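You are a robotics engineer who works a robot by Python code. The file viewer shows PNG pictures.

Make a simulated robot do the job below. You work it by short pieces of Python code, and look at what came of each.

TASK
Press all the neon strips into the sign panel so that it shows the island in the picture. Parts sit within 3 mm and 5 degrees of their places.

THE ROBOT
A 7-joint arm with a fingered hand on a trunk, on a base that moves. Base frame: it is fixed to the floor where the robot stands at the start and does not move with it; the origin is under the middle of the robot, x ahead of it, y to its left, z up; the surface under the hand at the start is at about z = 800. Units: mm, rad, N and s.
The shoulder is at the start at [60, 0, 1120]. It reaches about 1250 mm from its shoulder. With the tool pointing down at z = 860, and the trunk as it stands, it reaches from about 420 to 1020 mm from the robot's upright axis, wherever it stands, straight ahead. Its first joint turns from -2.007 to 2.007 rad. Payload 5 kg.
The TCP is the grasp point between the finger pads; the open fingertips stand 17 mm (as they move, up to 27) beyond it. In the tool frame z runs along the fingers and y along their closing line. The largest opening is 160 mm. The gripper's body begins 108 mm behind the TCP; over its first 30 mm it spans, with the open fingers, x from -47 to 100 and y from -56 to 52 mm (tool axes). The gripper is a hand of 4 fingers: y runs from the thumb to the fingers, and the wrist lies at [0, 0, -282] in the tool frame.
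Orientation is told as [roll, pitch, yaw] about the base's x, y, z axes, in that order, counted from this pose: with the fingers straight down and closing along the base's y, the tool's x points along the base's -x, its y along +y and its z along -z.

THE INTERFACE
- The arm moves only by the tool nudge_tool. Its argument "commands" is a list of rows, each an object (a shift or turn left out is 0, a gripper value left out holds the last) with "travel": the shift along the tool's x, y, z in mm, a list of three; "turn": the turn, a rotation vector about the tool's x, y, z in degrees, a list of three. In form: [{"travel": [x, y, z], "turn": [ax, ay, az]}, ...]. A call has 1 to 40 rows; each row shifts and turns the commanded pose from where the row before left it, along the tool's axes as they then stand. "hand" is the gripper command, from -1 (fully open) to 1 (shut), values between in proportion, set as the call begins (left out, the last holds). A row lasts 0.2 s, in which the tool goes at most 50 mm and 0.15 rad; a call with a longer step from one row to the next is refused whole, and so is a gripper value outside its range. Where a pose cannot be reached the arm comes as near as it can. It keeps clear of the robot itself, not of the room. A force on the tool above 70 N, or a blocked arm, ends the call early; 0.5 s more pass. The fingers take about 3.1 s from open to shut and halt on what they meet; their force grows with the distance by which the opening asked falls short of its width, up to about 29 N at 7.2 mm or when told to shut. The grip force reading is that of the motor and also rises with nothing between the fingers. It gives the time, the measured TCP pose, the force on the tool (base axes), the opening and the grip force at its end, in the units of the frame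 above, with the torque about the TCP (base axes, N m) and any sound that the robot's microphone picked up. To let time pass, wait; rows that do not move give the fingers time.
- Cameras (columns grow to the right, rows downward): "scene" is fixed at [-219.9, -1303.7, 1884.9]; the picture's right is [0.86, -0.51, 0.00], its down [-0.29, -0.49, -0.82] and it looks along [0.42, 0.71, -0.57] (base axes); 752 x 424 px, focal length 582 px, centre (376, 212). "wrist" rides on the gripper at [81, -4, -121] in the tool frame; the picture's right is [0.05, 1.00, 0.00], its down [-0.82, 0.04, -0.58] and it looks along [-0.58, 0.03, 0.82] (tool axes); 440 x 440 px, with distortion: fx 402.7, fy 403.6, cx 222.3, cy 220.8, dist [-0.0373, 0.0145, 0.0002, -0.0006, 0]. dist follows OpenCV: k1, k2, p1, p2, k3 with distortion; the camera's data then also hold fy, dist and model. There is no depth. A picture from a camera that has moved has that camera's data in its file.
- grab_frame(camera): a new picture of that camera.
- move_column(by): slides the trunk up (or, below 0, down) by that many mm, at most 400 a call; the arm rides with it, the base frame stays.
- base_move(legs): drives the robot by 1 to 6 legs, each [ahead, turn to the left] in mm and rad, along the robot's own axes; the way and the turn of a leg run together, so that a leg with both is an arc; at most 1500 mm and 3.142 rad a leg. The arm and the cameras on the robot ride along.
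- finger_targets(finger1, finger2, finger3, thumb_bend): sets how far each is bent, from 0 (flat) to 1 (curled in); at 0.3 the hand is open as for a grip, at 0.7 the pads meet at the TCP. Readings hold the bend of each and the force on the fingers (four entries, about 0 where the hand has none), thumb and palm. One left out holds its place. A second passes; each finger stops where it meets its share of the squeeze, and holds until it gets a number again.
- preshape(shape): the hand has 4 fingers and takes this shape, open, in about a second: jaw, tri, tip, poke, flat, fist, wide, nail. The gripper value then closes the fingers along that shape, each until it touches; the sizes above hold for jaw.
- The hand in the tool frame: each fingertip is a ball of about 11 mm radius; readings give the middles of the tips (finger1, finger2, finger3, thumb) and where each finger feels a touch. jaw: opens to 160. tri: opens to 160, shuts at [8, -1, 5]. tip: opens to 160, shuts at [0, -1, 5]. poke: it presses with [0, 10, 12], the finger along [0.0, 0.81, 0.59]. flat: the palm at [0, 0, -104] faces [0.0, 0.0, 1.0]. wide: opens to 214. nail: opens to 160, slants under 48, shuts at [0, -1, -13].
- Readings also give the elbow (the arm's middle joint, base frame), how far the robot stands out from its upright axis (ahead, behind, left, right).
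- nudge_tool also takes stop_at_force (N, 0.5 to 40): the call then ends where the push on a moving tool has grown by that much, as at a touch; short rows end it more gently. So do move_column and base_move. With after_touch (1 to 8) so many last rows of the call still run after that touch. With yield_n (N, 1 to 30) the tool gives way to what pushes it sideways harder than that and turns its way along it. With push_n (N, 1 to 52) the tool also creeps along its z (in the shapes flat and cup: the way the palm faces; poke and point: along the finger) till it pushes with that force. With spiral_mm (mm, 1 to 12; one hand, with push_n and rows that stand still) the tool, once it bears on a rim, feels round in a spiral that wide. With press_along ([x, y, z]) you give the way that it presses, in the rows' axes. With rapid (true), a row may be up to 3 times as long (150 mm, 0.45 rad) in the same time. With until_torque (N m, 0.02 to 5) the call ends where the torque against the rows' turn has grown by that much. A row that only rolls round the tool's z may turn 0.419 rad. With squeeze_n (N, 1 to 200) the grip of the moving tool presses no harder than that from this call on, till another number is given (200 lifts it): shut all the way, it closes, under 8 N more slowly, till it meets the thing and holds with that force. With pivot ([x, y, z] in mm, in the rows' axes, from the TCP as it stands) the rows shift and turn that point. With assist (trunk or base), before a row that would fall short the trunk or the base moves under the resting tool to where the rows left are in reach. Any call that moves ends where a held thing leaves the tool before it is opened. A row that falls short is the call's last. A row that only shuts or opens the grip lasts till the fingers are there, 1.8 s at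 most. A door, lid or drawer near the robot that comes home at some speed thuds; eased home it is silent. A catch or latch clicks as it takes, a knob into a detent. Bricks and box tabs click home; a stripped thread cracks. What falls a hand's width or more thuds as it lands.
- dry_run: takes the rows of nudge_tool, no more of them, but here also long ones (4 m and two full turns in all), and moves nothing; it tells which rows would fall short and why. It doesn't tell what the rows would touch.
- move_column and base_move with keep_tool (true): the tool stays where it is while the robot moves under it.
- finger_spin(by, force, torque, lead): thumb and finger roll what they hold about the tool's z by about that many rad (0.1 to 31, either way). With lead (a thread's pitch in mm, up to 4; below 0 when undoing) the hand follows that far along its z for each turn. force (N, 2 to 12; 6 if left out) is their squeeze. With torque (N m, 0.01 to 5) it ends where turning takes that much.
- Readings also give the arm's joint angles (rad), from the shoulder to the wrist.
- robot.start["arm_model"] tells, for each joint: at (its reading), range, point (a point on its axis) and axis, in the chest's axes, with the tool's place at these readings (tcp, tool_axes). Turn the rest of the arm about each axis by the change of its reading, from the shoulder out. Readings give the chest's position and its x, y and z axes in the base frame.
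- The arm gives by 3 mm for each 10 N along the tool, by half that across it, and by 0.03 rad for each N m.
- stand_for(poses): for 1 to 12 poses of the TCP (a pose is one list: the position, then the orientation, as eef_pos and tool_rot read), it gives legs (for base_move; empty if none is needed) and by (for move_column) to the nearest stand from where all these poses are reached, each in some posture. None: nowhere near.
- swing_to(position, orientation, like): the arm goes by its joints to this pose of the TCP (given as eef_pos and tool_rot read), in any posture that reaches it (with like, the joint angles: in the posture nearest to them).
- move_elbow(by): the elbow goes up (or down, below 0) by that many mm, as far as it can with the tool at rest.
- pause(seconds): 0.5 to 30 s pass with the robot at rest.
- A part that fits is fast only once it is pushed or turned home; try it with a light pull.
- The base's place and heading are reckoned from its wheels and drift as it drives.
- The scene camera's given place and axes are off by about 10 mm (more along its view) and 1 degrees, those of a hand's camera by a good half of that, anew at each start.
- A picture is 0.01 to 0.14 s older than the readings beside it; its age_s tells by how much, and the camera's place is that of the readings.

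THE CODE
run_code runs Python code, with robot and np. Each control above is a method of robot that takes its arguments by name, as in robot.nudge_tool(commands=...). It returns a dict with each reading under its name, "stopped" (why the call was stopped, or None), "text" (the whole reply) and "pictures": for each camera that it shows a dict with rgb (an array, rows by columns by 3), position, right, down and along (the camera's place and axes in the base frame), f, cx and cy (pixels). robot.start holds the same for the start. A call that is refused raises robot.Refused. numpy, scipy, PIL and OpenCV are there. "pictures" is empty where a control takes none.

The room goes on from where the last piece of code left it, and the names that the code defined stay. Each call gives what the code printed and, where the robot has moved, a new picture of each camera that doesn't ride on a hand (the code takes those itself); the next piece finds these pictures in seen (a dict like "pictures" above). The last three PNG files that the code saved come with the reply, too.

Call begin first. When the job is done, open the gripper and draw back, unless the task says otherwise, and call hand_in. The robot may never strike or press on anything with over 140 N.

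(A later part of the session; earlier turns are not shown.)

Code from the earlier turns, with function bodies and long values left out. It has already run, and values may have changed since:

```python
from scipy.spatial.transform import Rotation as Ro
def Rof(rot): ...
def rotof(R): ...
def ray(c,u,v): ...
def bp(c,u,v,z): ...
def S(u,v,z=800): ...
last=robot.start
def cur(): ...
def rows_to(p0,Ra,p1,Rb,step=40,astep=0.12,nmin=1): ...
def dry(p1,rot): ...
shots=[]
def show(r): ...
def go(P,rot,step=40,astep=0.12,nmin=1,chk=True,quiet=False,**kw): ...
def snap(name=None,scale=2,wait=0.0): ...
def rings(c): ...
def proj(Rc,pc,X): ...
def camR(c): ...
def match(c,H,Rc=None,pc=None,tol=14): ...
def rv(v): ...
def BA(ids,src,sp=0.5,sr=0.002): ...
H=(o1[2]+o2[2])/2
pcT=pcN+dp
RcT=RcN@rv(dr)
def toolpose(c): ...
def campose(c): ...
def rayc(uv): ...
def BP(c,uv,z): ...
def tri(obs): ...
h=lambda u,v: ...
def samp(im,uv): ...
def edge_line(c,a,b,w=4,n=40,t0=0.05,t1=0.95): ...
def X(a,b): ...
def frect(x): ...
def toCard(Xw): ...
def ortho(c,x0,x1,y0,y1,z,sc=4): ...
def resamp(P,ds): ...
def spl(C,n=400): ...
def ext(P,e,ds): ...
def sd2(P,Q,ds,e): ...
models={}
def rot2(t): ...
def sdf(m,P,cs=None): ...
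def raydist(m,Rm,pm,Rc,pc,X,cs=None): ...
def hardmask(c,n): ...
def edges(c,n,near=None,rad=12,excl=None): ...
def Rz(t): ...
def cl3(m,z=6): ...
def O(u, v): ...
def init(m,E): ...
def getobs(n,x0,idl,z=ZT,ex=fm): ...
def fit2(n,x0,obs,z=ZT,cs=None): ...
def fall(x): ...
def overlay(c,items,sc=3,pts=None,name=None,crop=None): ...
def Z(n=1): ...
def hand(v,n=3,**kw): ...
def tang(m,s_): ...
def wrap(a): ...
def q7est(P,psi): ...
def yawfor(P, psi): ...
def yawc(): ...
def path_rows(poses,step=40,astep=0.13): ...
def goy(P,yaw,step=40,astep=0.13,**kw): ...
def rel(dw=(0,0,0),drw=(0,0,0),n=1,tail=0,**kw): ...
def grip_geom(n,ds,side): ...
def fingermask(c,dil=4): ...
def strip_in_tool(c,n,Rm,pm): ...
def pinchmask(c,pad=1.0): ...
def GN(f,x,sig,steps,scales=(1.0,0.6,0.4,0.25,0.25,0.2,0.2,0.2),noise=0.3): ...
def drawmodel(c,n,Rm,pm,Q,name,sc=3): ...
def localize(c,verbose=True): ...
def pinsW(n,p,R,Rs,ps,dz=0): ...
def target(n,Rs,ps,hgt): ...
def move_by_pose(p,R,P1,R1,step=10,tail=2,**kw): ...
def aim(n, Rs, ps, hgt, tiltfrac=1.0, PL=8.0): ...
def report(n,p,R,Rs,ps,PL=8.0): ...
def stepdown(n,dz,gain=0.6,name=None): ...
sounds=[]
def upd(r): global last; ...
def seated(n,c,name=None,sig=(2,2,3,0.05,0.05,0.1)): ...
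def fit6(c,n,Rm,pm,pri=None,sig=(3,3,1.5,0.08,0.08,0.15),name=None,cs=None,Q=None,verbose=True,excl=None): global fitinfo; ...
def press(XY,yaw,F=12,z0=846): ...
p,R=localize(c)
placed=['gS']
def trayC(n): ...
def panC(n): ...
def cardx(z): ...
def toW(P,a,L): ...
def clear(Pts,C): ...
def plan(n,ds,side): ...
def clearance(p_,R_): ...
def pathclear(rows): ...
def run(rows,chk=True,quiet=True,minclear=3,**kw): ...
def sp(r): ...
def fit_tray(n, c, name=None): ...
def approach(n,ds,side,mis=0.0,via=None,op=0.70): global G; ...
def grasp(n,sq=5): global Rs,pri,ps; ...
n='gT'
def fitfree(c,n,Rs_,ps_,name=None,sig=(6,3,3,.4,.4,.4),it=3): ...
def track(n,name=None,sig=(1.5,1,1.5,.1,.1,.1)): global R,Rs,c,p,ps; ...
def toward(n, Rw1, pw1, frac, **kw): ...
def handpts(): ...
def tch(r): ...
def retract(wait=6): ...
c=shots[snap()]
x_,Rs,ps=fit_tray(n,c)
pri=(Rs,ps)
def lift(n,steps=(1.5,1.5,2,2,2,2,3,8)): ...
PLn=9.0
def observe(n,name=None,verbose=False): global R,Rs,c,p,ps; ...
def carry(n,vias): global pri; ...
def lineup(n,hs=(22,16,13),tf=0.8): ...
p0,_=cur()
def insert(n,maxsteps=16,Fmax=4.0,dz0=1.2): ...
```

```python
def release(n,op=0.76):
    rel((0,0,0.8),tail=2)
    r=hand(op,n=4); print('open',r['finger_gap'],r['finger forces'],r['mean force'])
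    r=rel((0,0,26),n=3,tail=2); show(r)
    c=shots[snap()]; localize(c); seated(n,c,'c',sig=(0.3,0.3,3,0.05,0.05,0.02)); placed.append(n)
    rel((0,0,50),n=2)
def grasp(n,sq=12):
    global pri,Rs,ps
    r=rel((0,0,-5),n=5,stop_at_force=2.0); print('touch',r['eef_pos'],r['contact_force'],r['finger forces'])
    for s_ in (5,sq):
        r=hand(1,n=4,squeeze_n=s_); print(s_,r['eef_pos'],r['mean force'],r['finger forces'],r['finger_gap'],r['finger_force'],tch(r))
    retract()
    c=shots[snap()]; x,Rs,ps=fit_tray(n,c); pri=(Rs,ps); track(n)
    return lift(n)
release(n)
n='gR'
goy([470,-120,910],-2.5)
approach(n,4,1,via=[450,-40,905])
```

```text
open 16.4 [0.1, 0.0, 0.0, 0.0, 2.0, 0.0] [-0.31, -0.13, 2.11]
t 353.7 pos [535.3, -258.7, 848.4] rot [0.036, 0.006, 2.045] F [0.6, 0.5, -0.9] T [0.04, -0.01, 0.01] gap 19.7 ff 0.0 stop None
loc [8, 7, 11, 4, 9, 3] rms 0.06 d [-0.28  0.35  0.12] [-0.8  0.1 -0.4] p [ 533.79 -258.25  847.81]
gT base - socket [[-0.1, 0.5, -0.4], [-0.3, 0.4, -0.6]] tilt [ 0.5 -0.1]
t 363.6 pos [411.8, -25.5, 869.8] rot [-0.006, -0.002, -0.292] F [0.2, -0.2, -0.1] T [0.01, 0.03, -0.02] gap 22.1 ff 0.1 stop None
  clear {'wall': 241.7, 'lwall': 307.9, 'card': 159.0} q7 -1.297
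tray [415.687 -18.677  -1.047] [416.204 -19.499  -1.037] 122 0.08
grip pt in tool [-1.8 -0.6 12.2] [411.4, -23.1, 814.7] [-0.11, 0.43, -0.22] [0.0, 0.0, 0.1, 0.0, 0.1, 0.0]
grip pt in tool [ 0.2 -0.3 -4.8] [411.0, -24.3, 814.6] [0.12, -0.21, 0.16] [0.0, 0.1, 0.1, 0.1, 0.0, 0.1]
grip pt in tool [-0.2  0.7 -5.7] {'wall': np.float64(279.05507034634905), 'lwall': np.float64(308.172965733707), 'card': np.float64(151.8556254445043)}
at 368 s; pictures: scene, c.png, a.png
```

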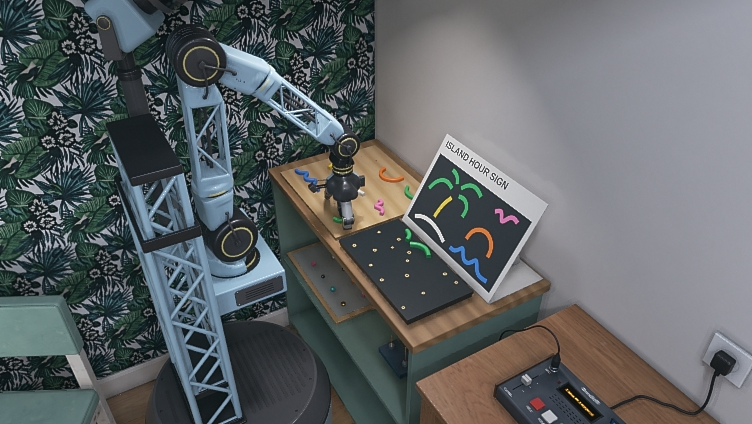

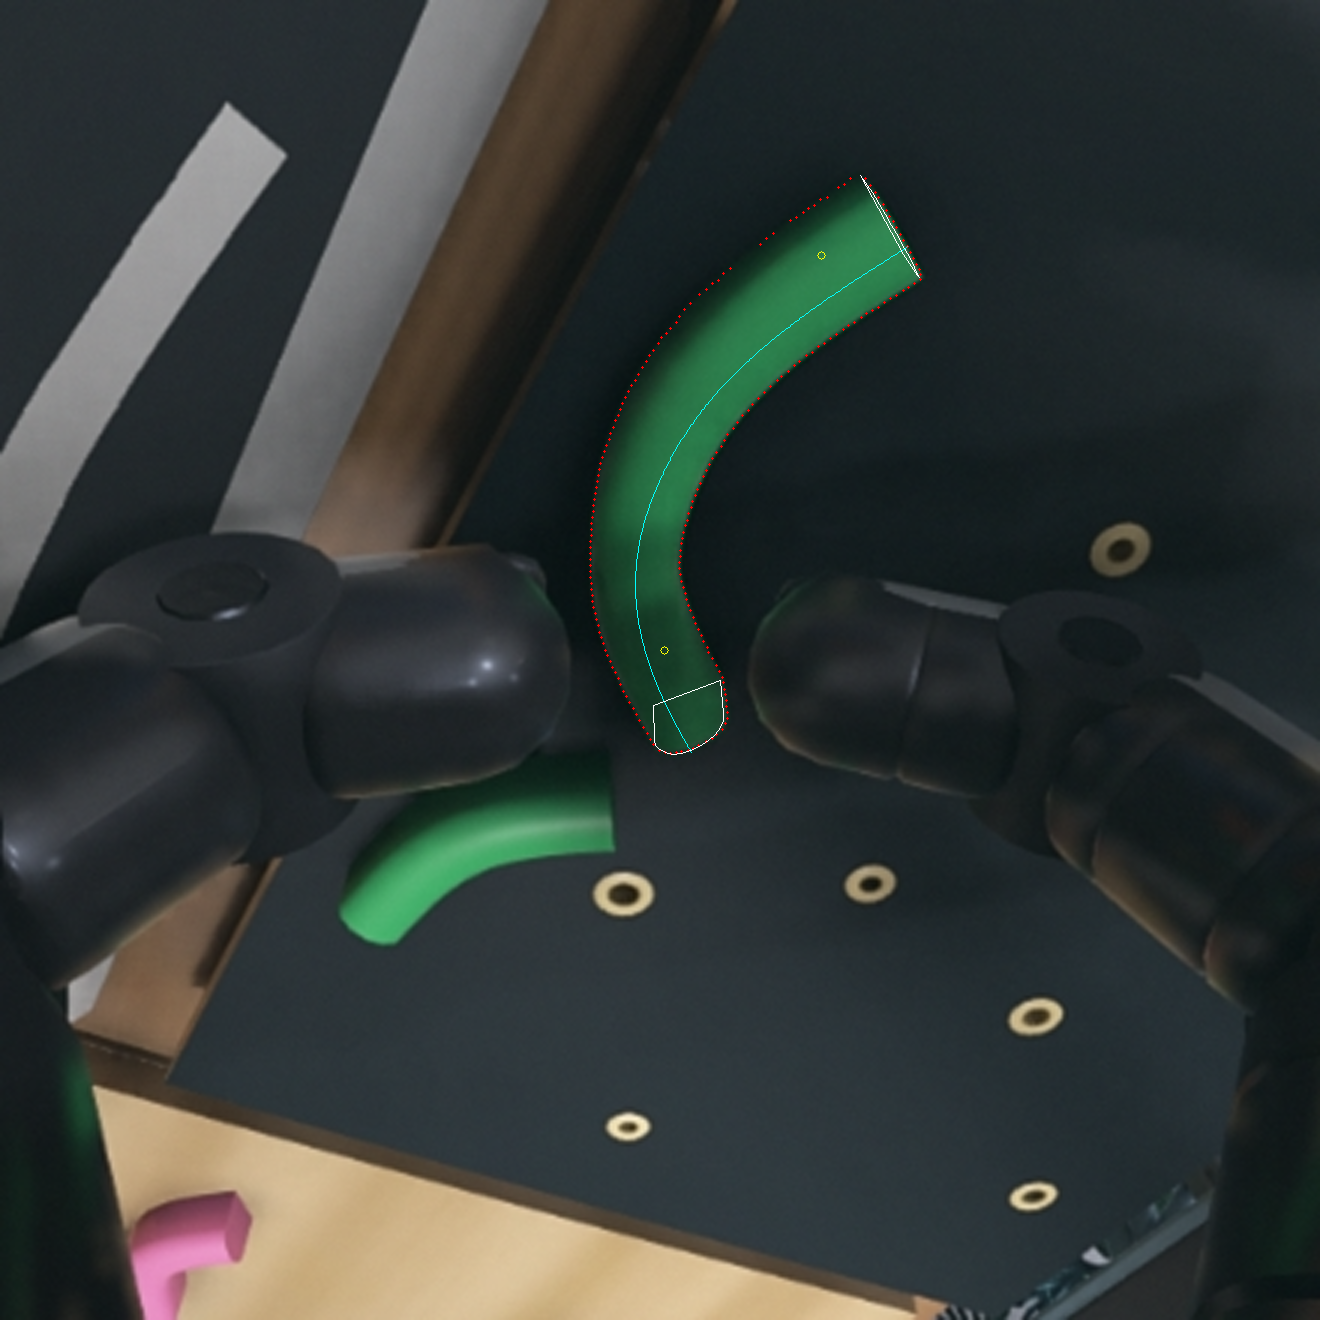

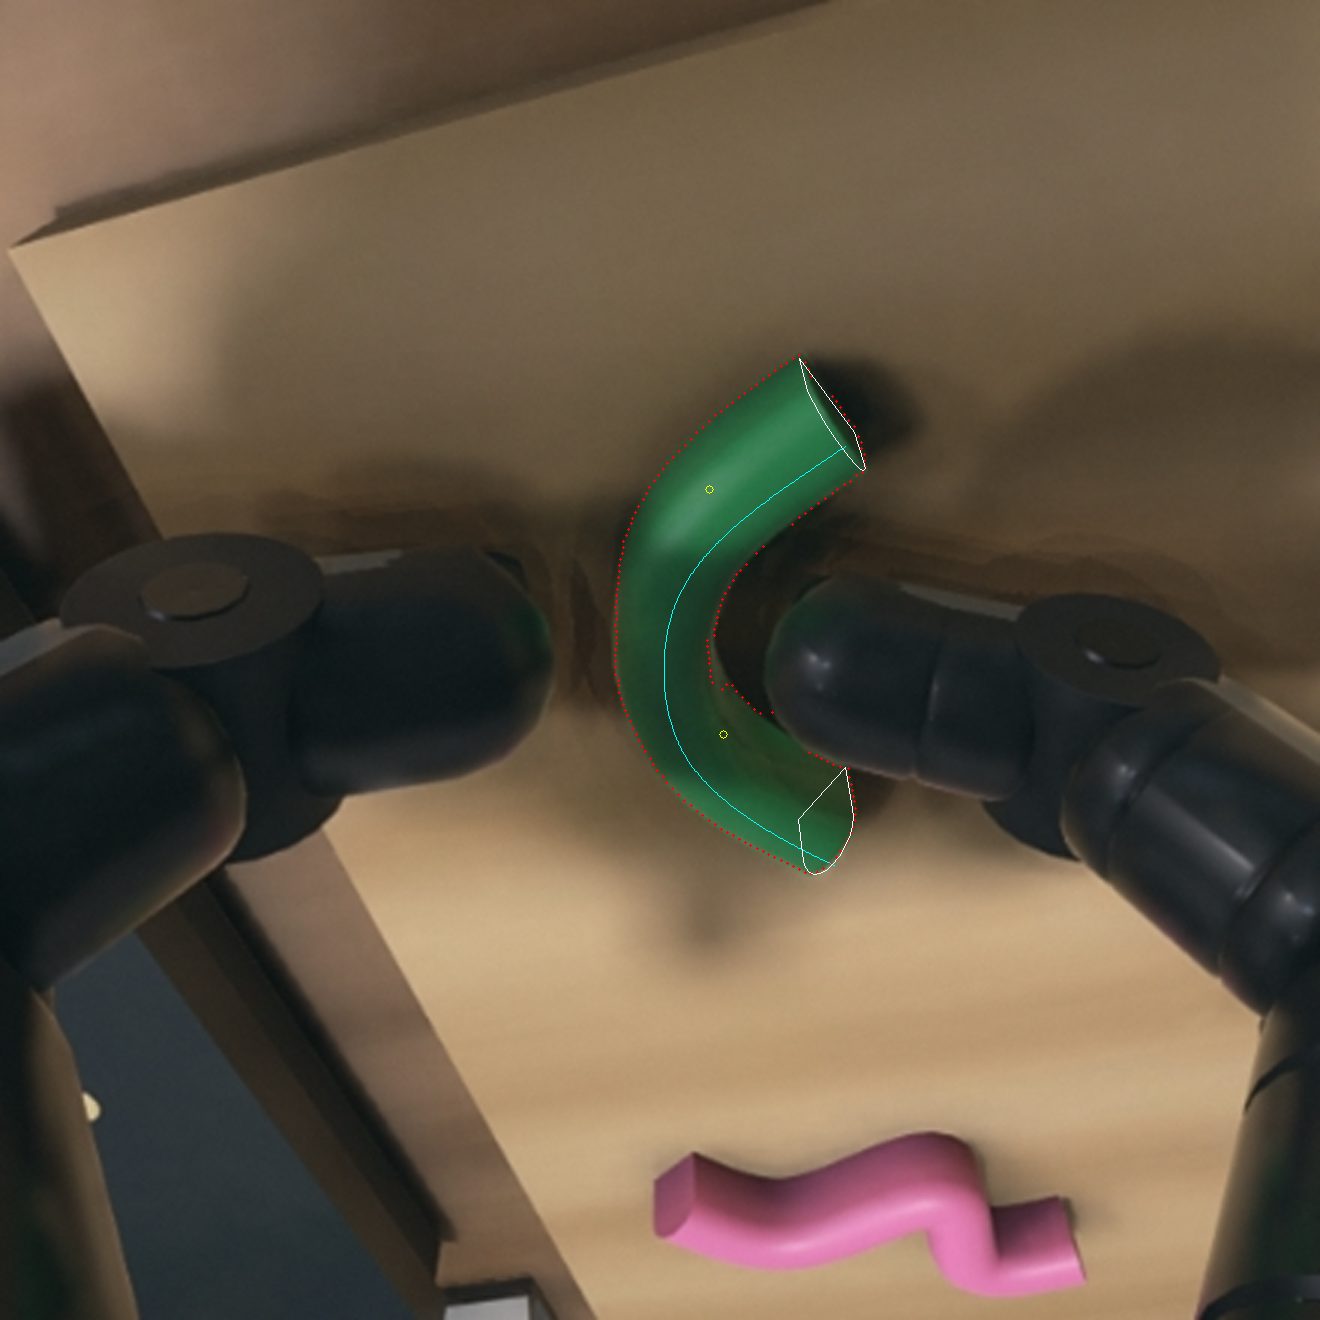

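```python
def centre(n,yt=-1.2):
    for k in range(3):
        c=shots[snap()]; x,Rs_,ps_=fit_tray(n,c); p_,R_=toolpose(c); gt=Rs_@np.r_[G['g'],8]+ps_; print('grip pt',gt.round(1))
        if abs(gt[1]-yt)<0.5: break
        d=R_@np.array([0,gt[1]-yt,0])*0.7; d[2]=0; rel(d,n=1,tail=3)
centre(n); ok=grasp(n); print(ok,tch(last))
```

```text
grip pt [-0.2  0.7 -5.7]
grip pt [-0.6 -0.7 -6.3]
touch [410.3, -22.8, 811.1] [0.5, 0.3, 0.2] [0.0, 0.3, 0.0, 0.1, 0.1, 0.0]
5 [410.3, -22.8, 811.0] [-0.14, 0.2, 0.68] [0.1, 3.1, 0.3, 0.1, 2.5, 0.0] 7.5 5.0  [-, [-0.3, 4.0, -9.8], [-29.7, 120.5, -1.2], [-0.5, -7.1, -9.6]]
12 [411.0, -21.8, 812.6] [0.71, 2.31, 4.52] [3.5, 9.9, 3.4, 0.0, 9.6, 0.0] 4.3 12.4  [[30.1, 109.9, 3.5], [-0.9, 3.7, -8.0], [-29.6, 110.9, 3.6], [-0.4, -7.7, -8.3]]
spare [30.0, 120.7, -11.7] [-30.1, 120.5, -12.3] [0.33, 2.53, 1.59] [0.1, 12.4, 0.0, 0.1, 9.1, 0.0]  [-, [-2.1, 4.1, -6.1], -, [-1.2, -8.1, -9.9]]
base [[434.5, -23.6, 813.1], [398.9, -16.8, 812.3]] tips [[434.5, -24.2], [399.0, -17.5]] tilt [-0.4  4.6] F [0.33, 2.53, 1.59] [0.1, 12.4, 0.0, 0.1, 9.1, 0.0] med 0.06 
base [[433.8, -23.8, 813.4], [398.2, -17.0, 812.3]] tips [[433.9, -24.5], [398.3, -17.7]] tilt [-0.8  5. ] F [1.14, 2.74, -0.59] [0.0, 11.3, 0.1, 0.0, 7.6, 0.1] med 0.06 
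base [[433.8, -23.2, 814.2], [398.2, -16.4, 813.3]] tips [[433.9, -23.8], [398.3, -17.1]] tilt [-0.6  4.7] F [-0.72, 1.85, -0.58] [0.1, 10.8, 0.0, 0.0, 8.2, 0.1] med 0.05 
base [[433.7, -22.4, 817.4], [398.1, -16.0, 816.2]] tips [[433.9, -23.0], [398.2, -16.6]] tilt [-1.1  4.4] F [-0.06, -0.44, 0.1] [0.0, 10.0, 0.1, 0.1, 9.4, 0.0] med 0.06 
base [[434.1, -22.5, 818.1], [398.5, -16.1, 816.9]] tips [[434.3, -23.0], [398.6, -16.7]] tilt [-1.2  4. ] F [0.18, -0.27, -0.29] [0.1, 9.9, 0.0, 0.0, 9.4, 0.0] med 0.06 
base [[433.3, -22.6, 820.2], [397.7, -16.2, 819.0]] tips [[433.5, -23.2], [397.9, -16.8]] tilt [-1.1  4.3] F [0.09, 0.26, -0.05] [0.0, 10.0, 0.0, 0.0, 9.4, 0.1] med 0.05 
base [[433.2, -22.5, 822.7], [397.6, -16.3, 821.7]] tips [[433.4, -23.0], [397.7, -16.8]] tilt [-1.1  3.7] F [-0.06, 0.23, 0.2] [0.1, 9.9, 0.1, 0.1, 9.4, 0.0] med 0.06 
base [[433.3, -22.4, 826.4], [397.6, -16.4, 825.4]] tips [[433.4, -22.8], [397.8, -16.8]] tilt [-1.1  2.5] F [-0.14, -0.03, -0.46] [0.1, 10.0, 0.0, 0.0, 9.3, 0.0] med 0.07 
base [[432.3, -22.4, 835.2], [396.7, -16.2, 834.3]] tips [[432.4, -22.9], [396.8, -16.8]] tilt [-0.8  3.9] F [-0.03, -0.1, -0.12] [0.1, 10.0, 0.1, 0.0, 9.5, 0.0] med 0.07 
True  [-, [-0.1, 3.5, -7.0], -, [-1.6, -7.7, -8.8]]
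at 390 s; pictures: scene, a.png
```

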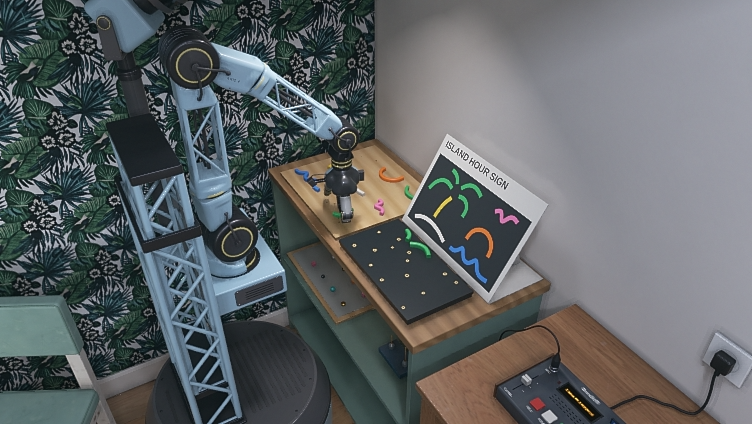

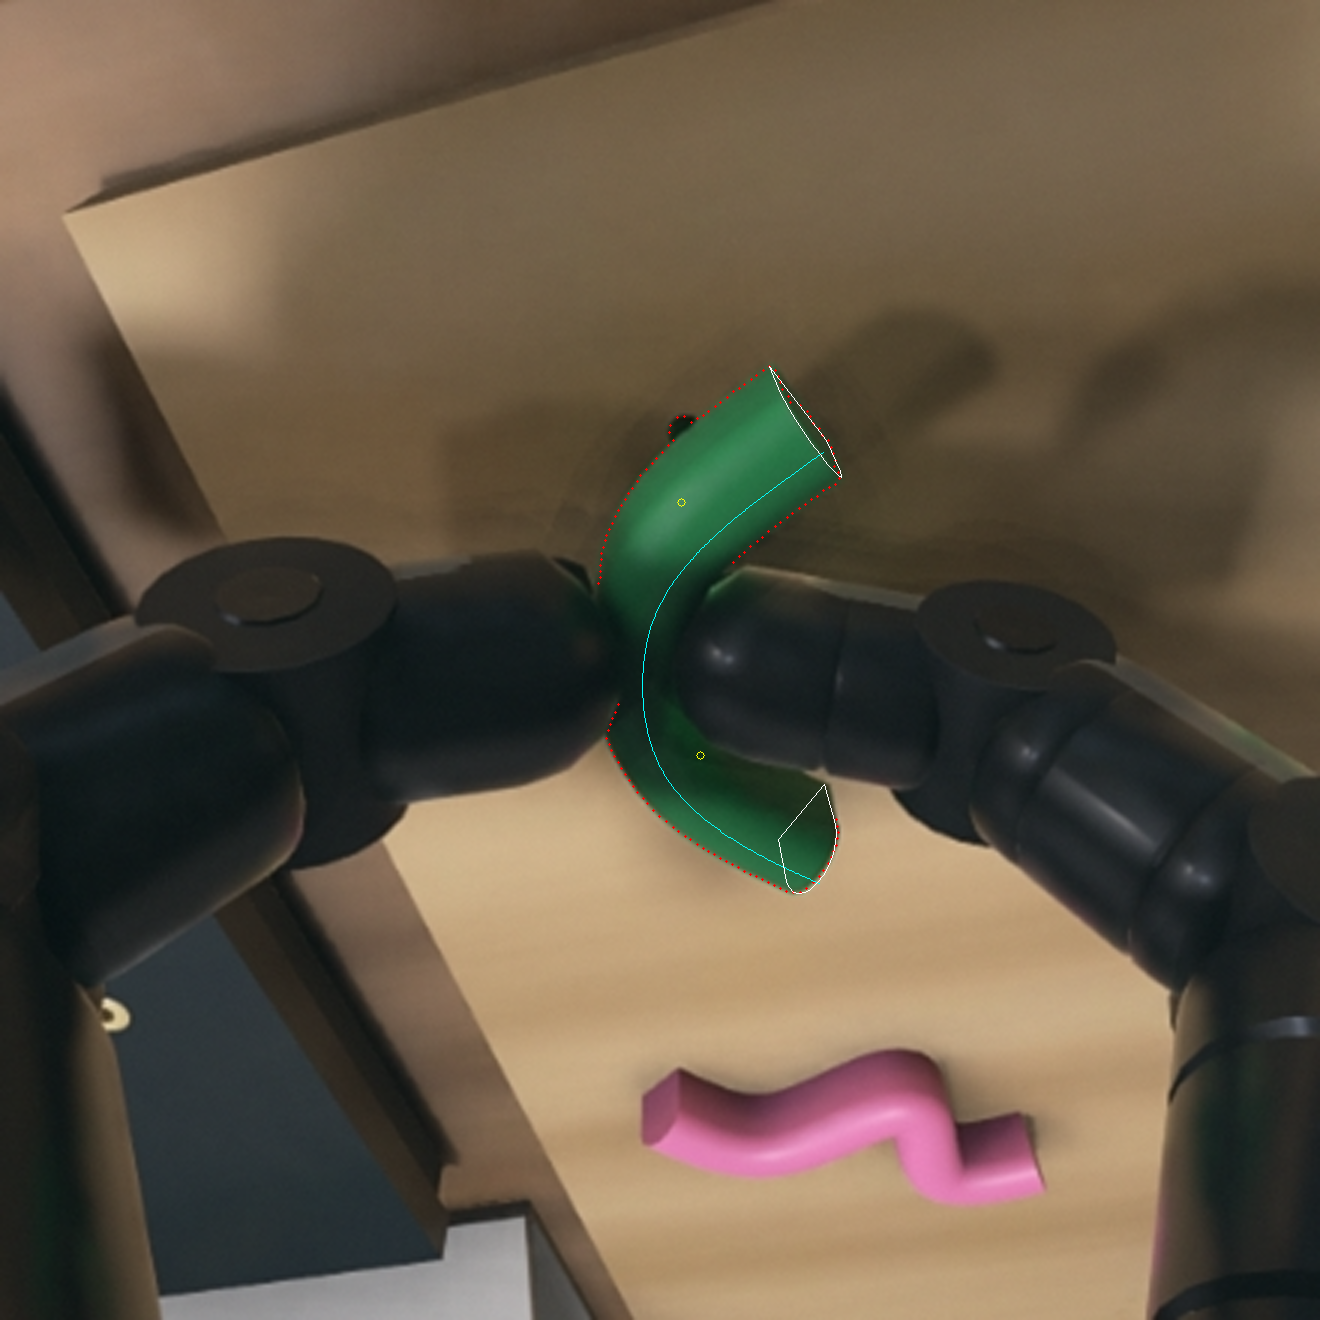

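```python
p0,_=cur()
carry(n,[([p0[0]+10,p0[1],895],yawc()),([470,-200,895],0.5)])
lineup(n)
```

```text
t 395.7 pos [484.7, -277.6, 864.0] rot [-0.001, 0.002, 0.747] F [0.4, 0.4, 0.6] T [-0.02, 0.0, -0.02] gap 125.6 ff 9.7 stop None
  clear {'wall': 217.5, 'lwall': 578.2, 'card': 82.8} q7 -2.995
no rings
gR N 197 med 1.07 bias 0.71 d [ 0.18 -0.73 -1.64] [-7.3 -7.9 -0.6] sd [0.33 0.12 0.61] [1.4 1.  0.4] up [ 0.178 -0.062 -0.982] pins [[-22.0, 6.4, -7.5], [13.3, 2.2, -0.8]]
z 864.1 err [[-0.4, 0.8], [-0.1, 1.3]] h [46.1 39.4] tilt [-5.  -9.5] inh [-7.5 -0.8] F [0.1, -0.09, 0.02] ff [0.0, 9.8, 0.0, 0.1, 9.5] rings 0 N 197 med 1.07 b 0.71 
z 842.6 err [[3.4, -1.0], [2.7, -0.4]] h [19.1 18.4] tilt [-6.2  4.1] inh [-5.2  0.4] F [0.3, -0.12, -0.3] ff [0.0, 9.7, 0.1, 0.0, 9.6] rings 1 N 218 med 1.53 b 0.44 
z 839.7 err [[-1.1, -1.9], [-0.8, -2.0]] h [14.2 16.8] tilt [-1.1  6.4] inh [-2.7 -0.5] F [-0.11, 0.06, -0.02] ff [0.0, 9.7, 0.1, 0.0, 9.4] rings 1 N 246 med 0.43 b 0.18 
z 835.8 err [[-0.0, -0.7], [0.0, -0.7]] h [12.3 12.8] tilt [-2.1  2.8] inh [-3.1 -1. ] F [-0.22, 0.05, -0.31] ff [0.1, 9.8, 0.0, 0.1, 9.4] rings 1 N 246 med 0.47 b 0.12
at 401 s; pictures: scene, a.png
```

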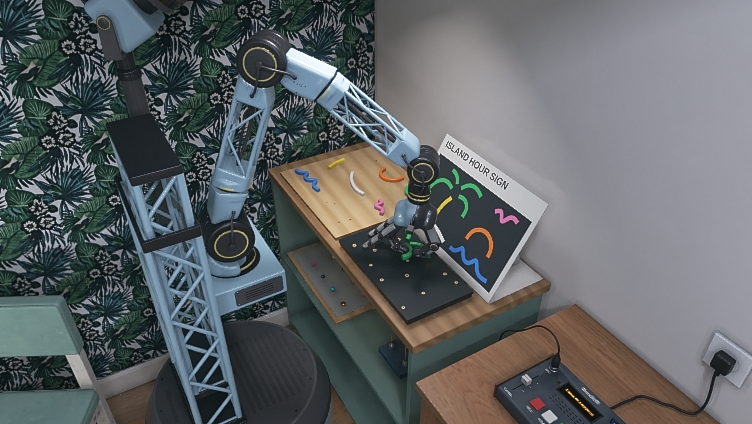

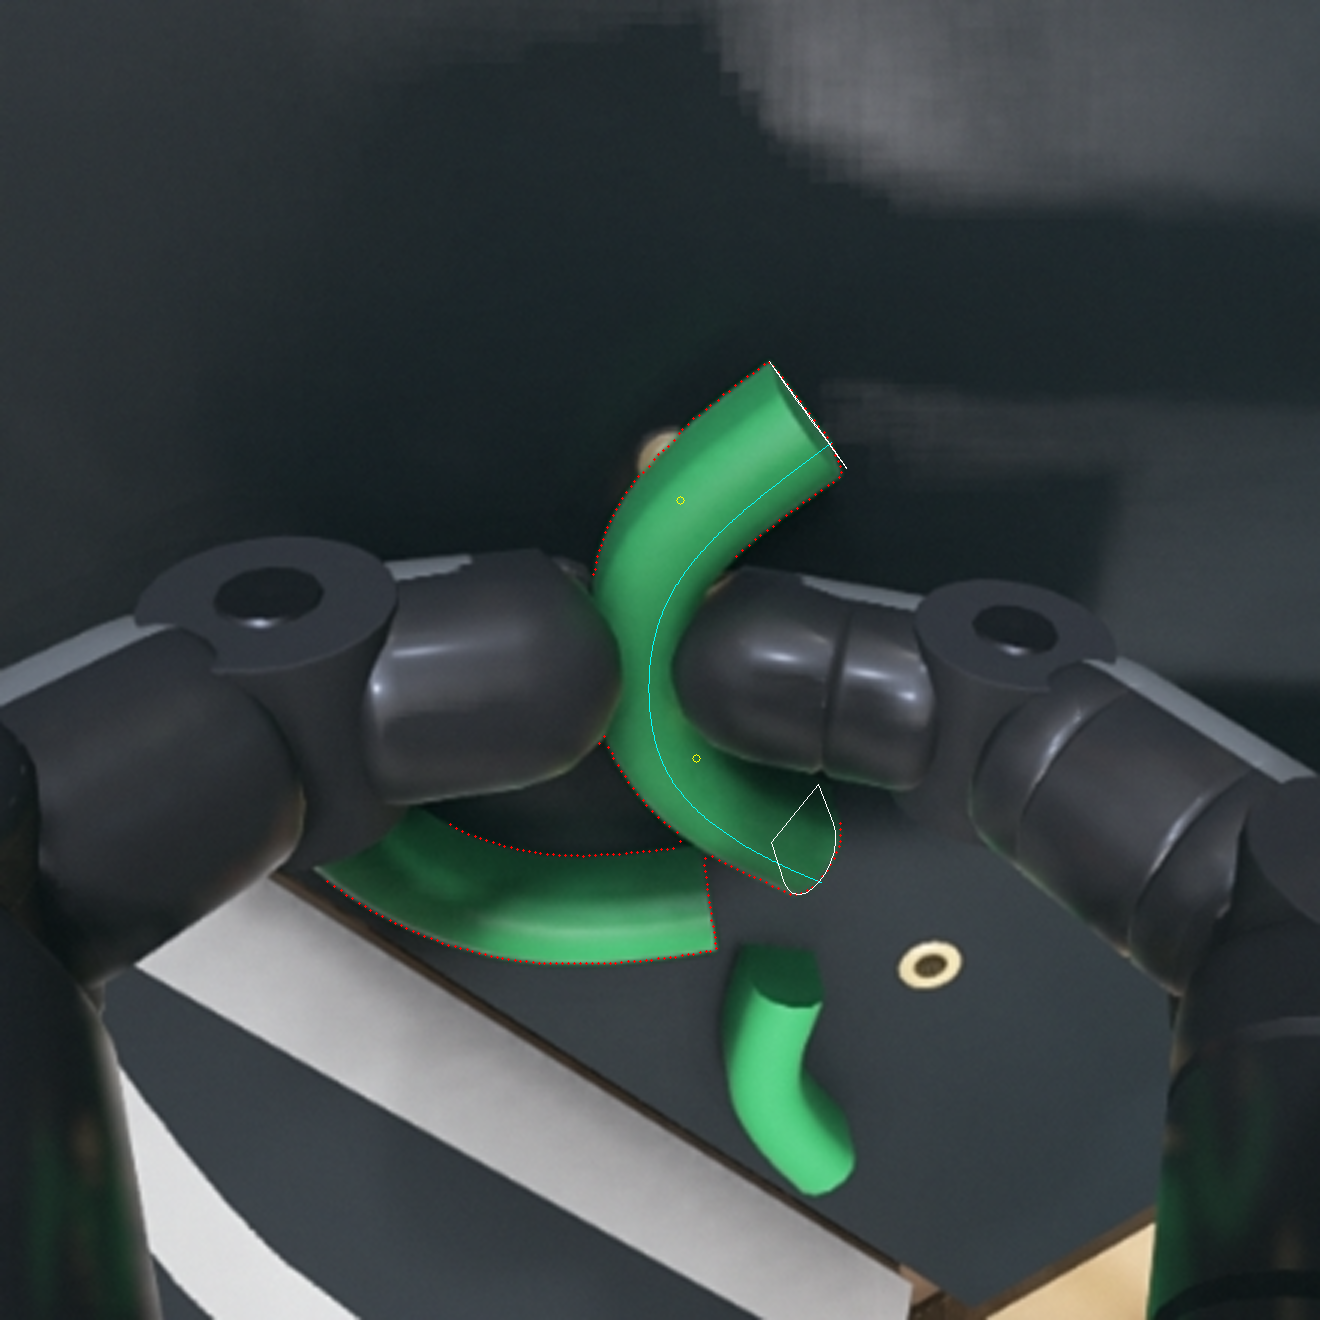

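```python
def gated(c,n,Rs_,ps_,gate=1.2):
    m=models[n]; Q=edges(c,n,proj(RcT,pcT,cl3(m,8)@Rs_.T+ps_),excl=pinchmask(c))
    return Q[np.abs(raydist(m,Rs_,ps_,RcT,pcT,rayc(Q)))<gate]
def observe(n,name=None,verbose=False):
    global p,R,Rs,ps,c
    i=snap(); c=shots[i]; p,R=localize(c,verbose=verbose)
    for k in range(2): Rs,ps=fit6(c,n,Rs,ps,pri=pri,sig=(2,1.5,0.8,.08,.08,.1),name=name if k else None,verbose=verbose and k,Q=gated(c,n,Rs,ps,(1.5,0.8)[k]))
    hh=H[list(models[n]['holes'])]; e=pinsW(n,p,R,Rs,ps,-PLn)-hh; b=pinsW(n,p,R,Rs,ps)-hh; up=R@Rs[:,2]
    pt=np.c_[models[n]['pins'],[0,0]]@Rs.T+ps
    print('z %.1f'%p[2],'err',e[:,:2].round(1).tolist(),'h',b[:,2].round(1),'tilt',np.degrees(up[:2]).round(1),'inh',pt[:,2].round(1),'F',last.get('mean force'),'ff',last['finger forces'][:5],'rings',len(c['m']),'N',fitinfo['N'],'med %.2f b %.2f'%(fitinfo['med'],fitinfo['b']),last['stopped'] or '')
    return e,b[:,2]
Rs,ps=pri; observe(n,'a',True); print(last['joint angles'],last['tool_rot'])
lineup(n,(15,13.5))
```

```text
loc [11] rms 0.02 d [0.52 0.25 0.47] [ 0.3 -0.1 -0.4] p [ 484.74 -276.95  835.83]
gR N 125 med 0.06 bias 0.2 d [ 0.29 -0.06 -0.15] [-0.9 -0.5 -0.3] sd [0.31 0.08 0.57] [1.  0.5 0.3] up [ 0.05   0.05  -0.998] pins [[-21.4, 6.5, -2.3], [14.4, 2.0, -0.8]]
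z 835.8 err [[-1.3, 0.5], [-0.6, -0.1]] h [11.5 12.5] tilt [2.4 0. ] inh [-2.3 -0.8] F [-0.22, 0.05, -0.31] ff [0.1, 9.8, 0.0, 0.1, 9.4] rings 1 N 125 med 0.06 b 0.20 
[0.115, 0.248, -0.49, 2.044, 0.065, 0.972, -2.976] [0.079, 0.081, 0.77]
z 839.9 err [[-1.7, 0.1], [-1.4, -0.2]] h [15.6 16. ] tilt [ 1.5 -0.3] inh [-2.1 -0.6] F [-0.03, -0.31, -0.08] ff [0.0, 9.8, 0.0, 0.0, 9.4] rings 1 N 123 med 0.05 b 0.23 
z 837.5 err [[0.1, -0.0], [0.2, -0.1]] h [13.7 13.4] tilt [-0.6  0. ] inh [-2.2 -0.7] F [0.21, -0.31, -0.31] ff [0.0, 9.6, 0.1, 0.0, 9.4] rings 1 N 120 med 0.04 b 0.21
at 403 s; pictures: scene, a.png
```

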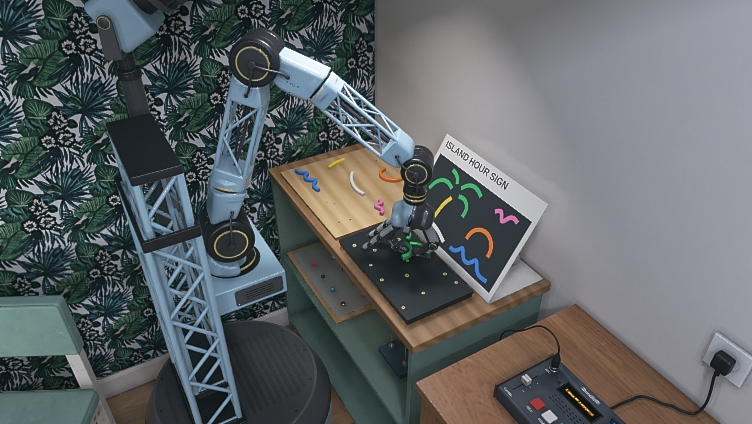

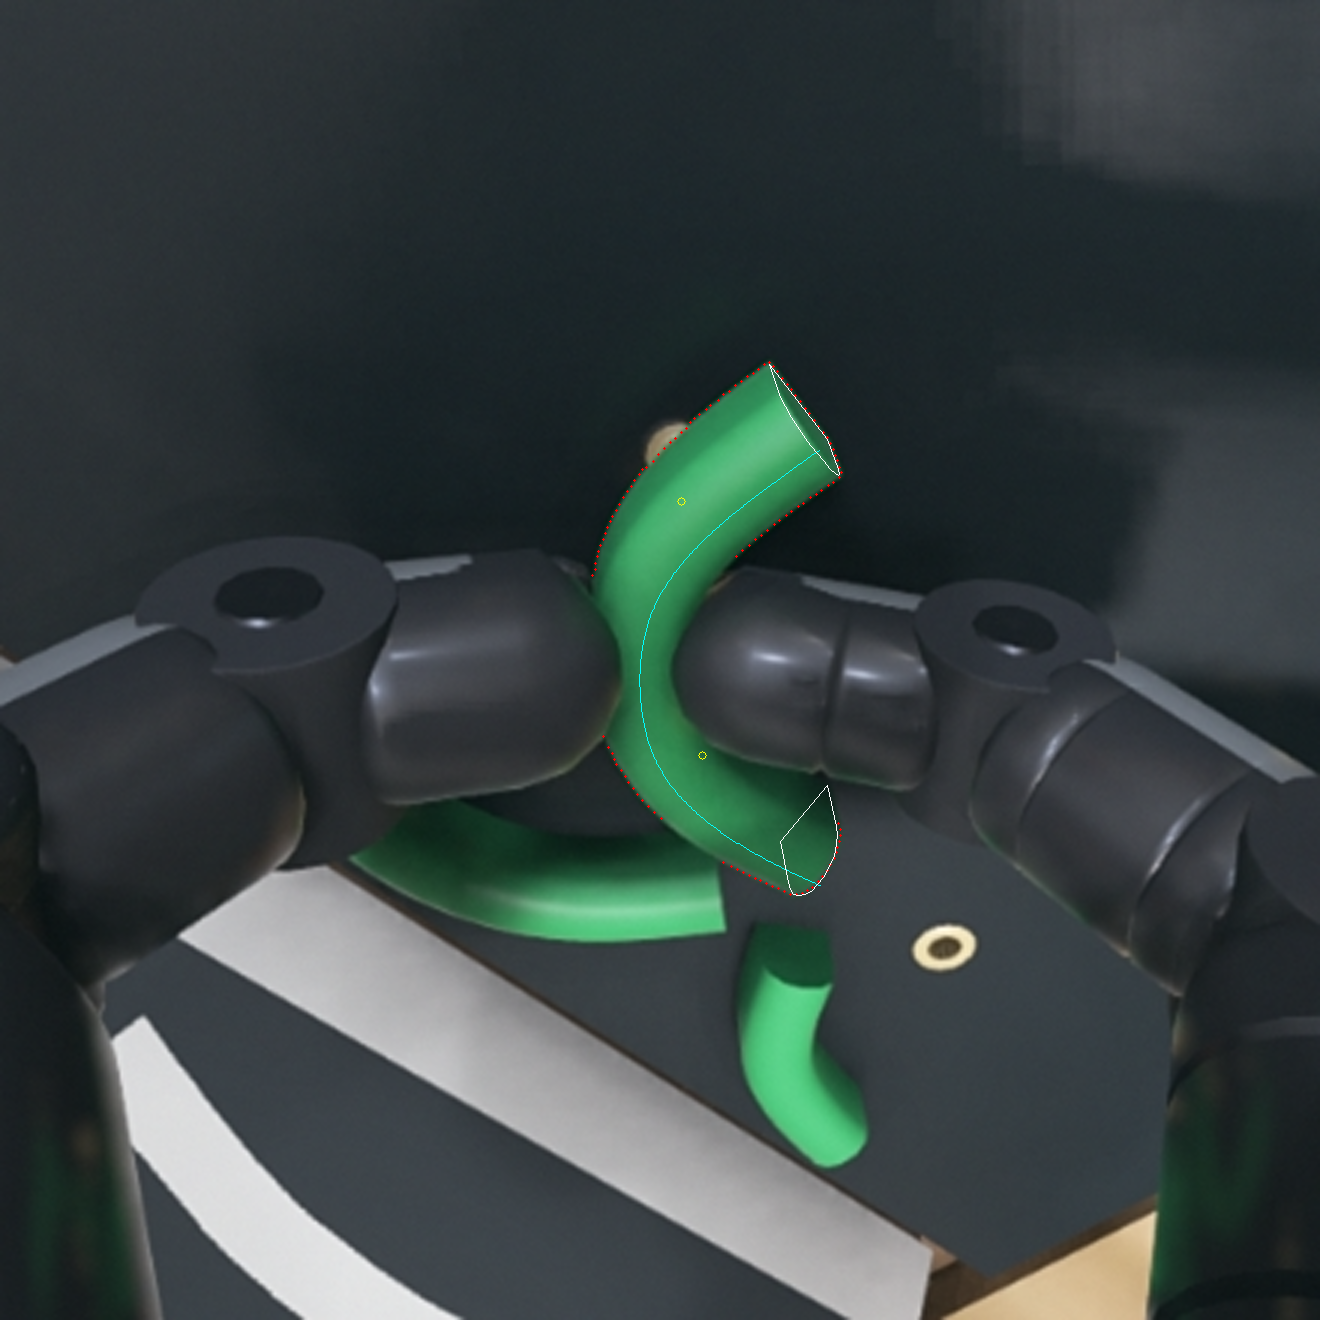

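```python
insert(n,maxsteps=20); print(last['joint angles'])
```

```text
z 836.1 err [[0.4, -0.4], [0.2, -0.3]] h [12.4 12.2] tilt [-0.8  0.2] inh [-2.4 -0.9] F [0.09, -0.14, -0.31] ff [0.0, 9.8, 0.0, 0.0, 9.4] rings 1 N 121 med 0.05 b 0.19 
z 836.1 err [[0.2, -0.3], [0.1, -0.2]] h [12.2 12.1] tilt [-0.1 -0.2] inh [-2.1 -0.8] F [0.21, 0.25, 0.0] ff [0.0, 9.7, 0.0, 0.1, 9.4] rings 1 N 123 med 0.05 b 0.21 
z 833.4 err [[0.0, 0.1], [-0.1, 0.1]] h [9.8 9.4] tilt [-2.2  1. ] inh [-2.5 -0.8] F [0.31, 0.29, -0.19] ff [0.0, 9.7, 0.0, 0.1, 9.4] rings 1 N 126 med 0.06 b 0.17 
z 833.4 err [[0.1, 0.2], [0.0, 0.3]] h [9.6 9.1] tilt [-2.3  1. ] inh [-2.3 -0.6] F [-0.28, 0.29, 0.13] ff [0.1, 9.7, 0.1, 0.1, 9.4] rings 1 N 125 med 0.06 b 0.20 
z 831.6 err [[-0.2, -0.7], [-0.3, -0.7]] h [8.1 7.7] tilt [-2.3  1.1] inh [-2.6 -0.9] F [0.1, 0.12, -0.45] ff [0.0, 9.8, 0.0, 0.0, 9.5] rings 1 N 126 med 0.05 b 0.18 
z 830.3 err [[-0.4, -0.3], [-0.4, -0.3]] h [6.4 6.1] tilt [-0.9  0.1] inh [-2.2 -0.6] F [0.13, 0.05, -0.29] ff [0.1, 9.7, 0.1, 0.0, 9.3] rings 1 N 128 med 0.05 b 0.22 
z 828.9 err [[0.1, 0.0], [0.1, 0.0]] h [5.  4.5] tilt [-1.1 -0.1] inh [-2.1 -0.4] F [0.13, -0.13, -0.23] ff [0.0, 9.7, 0.0, 0.1, 9.6] rings 1 N 131 med 0.06 b 0.24 
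z 827.6 err [[-0.0, -0.1], [0.0, -0.1]] h [4.  3.7] tilt [-1.3  0.4] inh [-2.5 -0.9] F [0.18, 0.25, -0.24] ff [0.0, 9.8, 0.0, 0.0, 9.6] rings 1 N 130 med 0.06 b 0.21 
z 825.9 err [[0.0, 0.3], [-0.0, 0.3]] h [2.2 1.5] tilt [-1.6 -0.1] inh [-2.4 -0.5] F [0.05, -0.3, 0.21] ff [0.0, 10.0, 0.0, 0.0, 10.2] rings 1 N 130 med 0.06 b 0.23 
z 825.7 err [[0.3, -0.9], [0.1, -0.6]] h [2.4 1.4] tilt [-3.6  0.9] inh [-2.8 -0.5] F [1.78, 0.06, 0.13] ff [0.0, 9.1, 0.1, 0.0, 11.5] rings 1 N 130 med 0.06 b 0.17 
z 824.2 err [[0.1, 0.2], [0.0, 0.2]] h [ 0.5 -0.1] tilt [-1.4  0. ] inh [-2.3 -0.5] F [1.06, -0.09, 0.53] ff [0.0, 10.3, 0.0, 0.0, 10.6] rings 1 N 130 med 0.06 b 0.24 
   >> heard: snap
z 824.0 err [[0.2, 0.2], [0.2, 0.3]] h [0.1 0. ] tilt [-0.7  0.5] inh [-2.1 -0.8] F [-0.76, -2.05, 3.34] ff [0.0, 11.7, 0.1, 0.0, 11.7] rings 1 N 128 med 0.06 b 0.24 
z 823.8 err [[0.6, 0.0], [0.4, 0.1]] h [-0.  -0.1] tilt [-1.7  1.2] inh [-2.2 -0.9] F [-0.61, 0.15, 5.56] ff [0.0, 13.1, 0.0, 0.1, 12.0] rings 1 N 129 med 0.07 b 0.26 
force 5.56
[0.133, 0.232, -0.483, 2.093, 0.099, 0.883, -2.988]
at 420 s; pictures: scene, a.png
```

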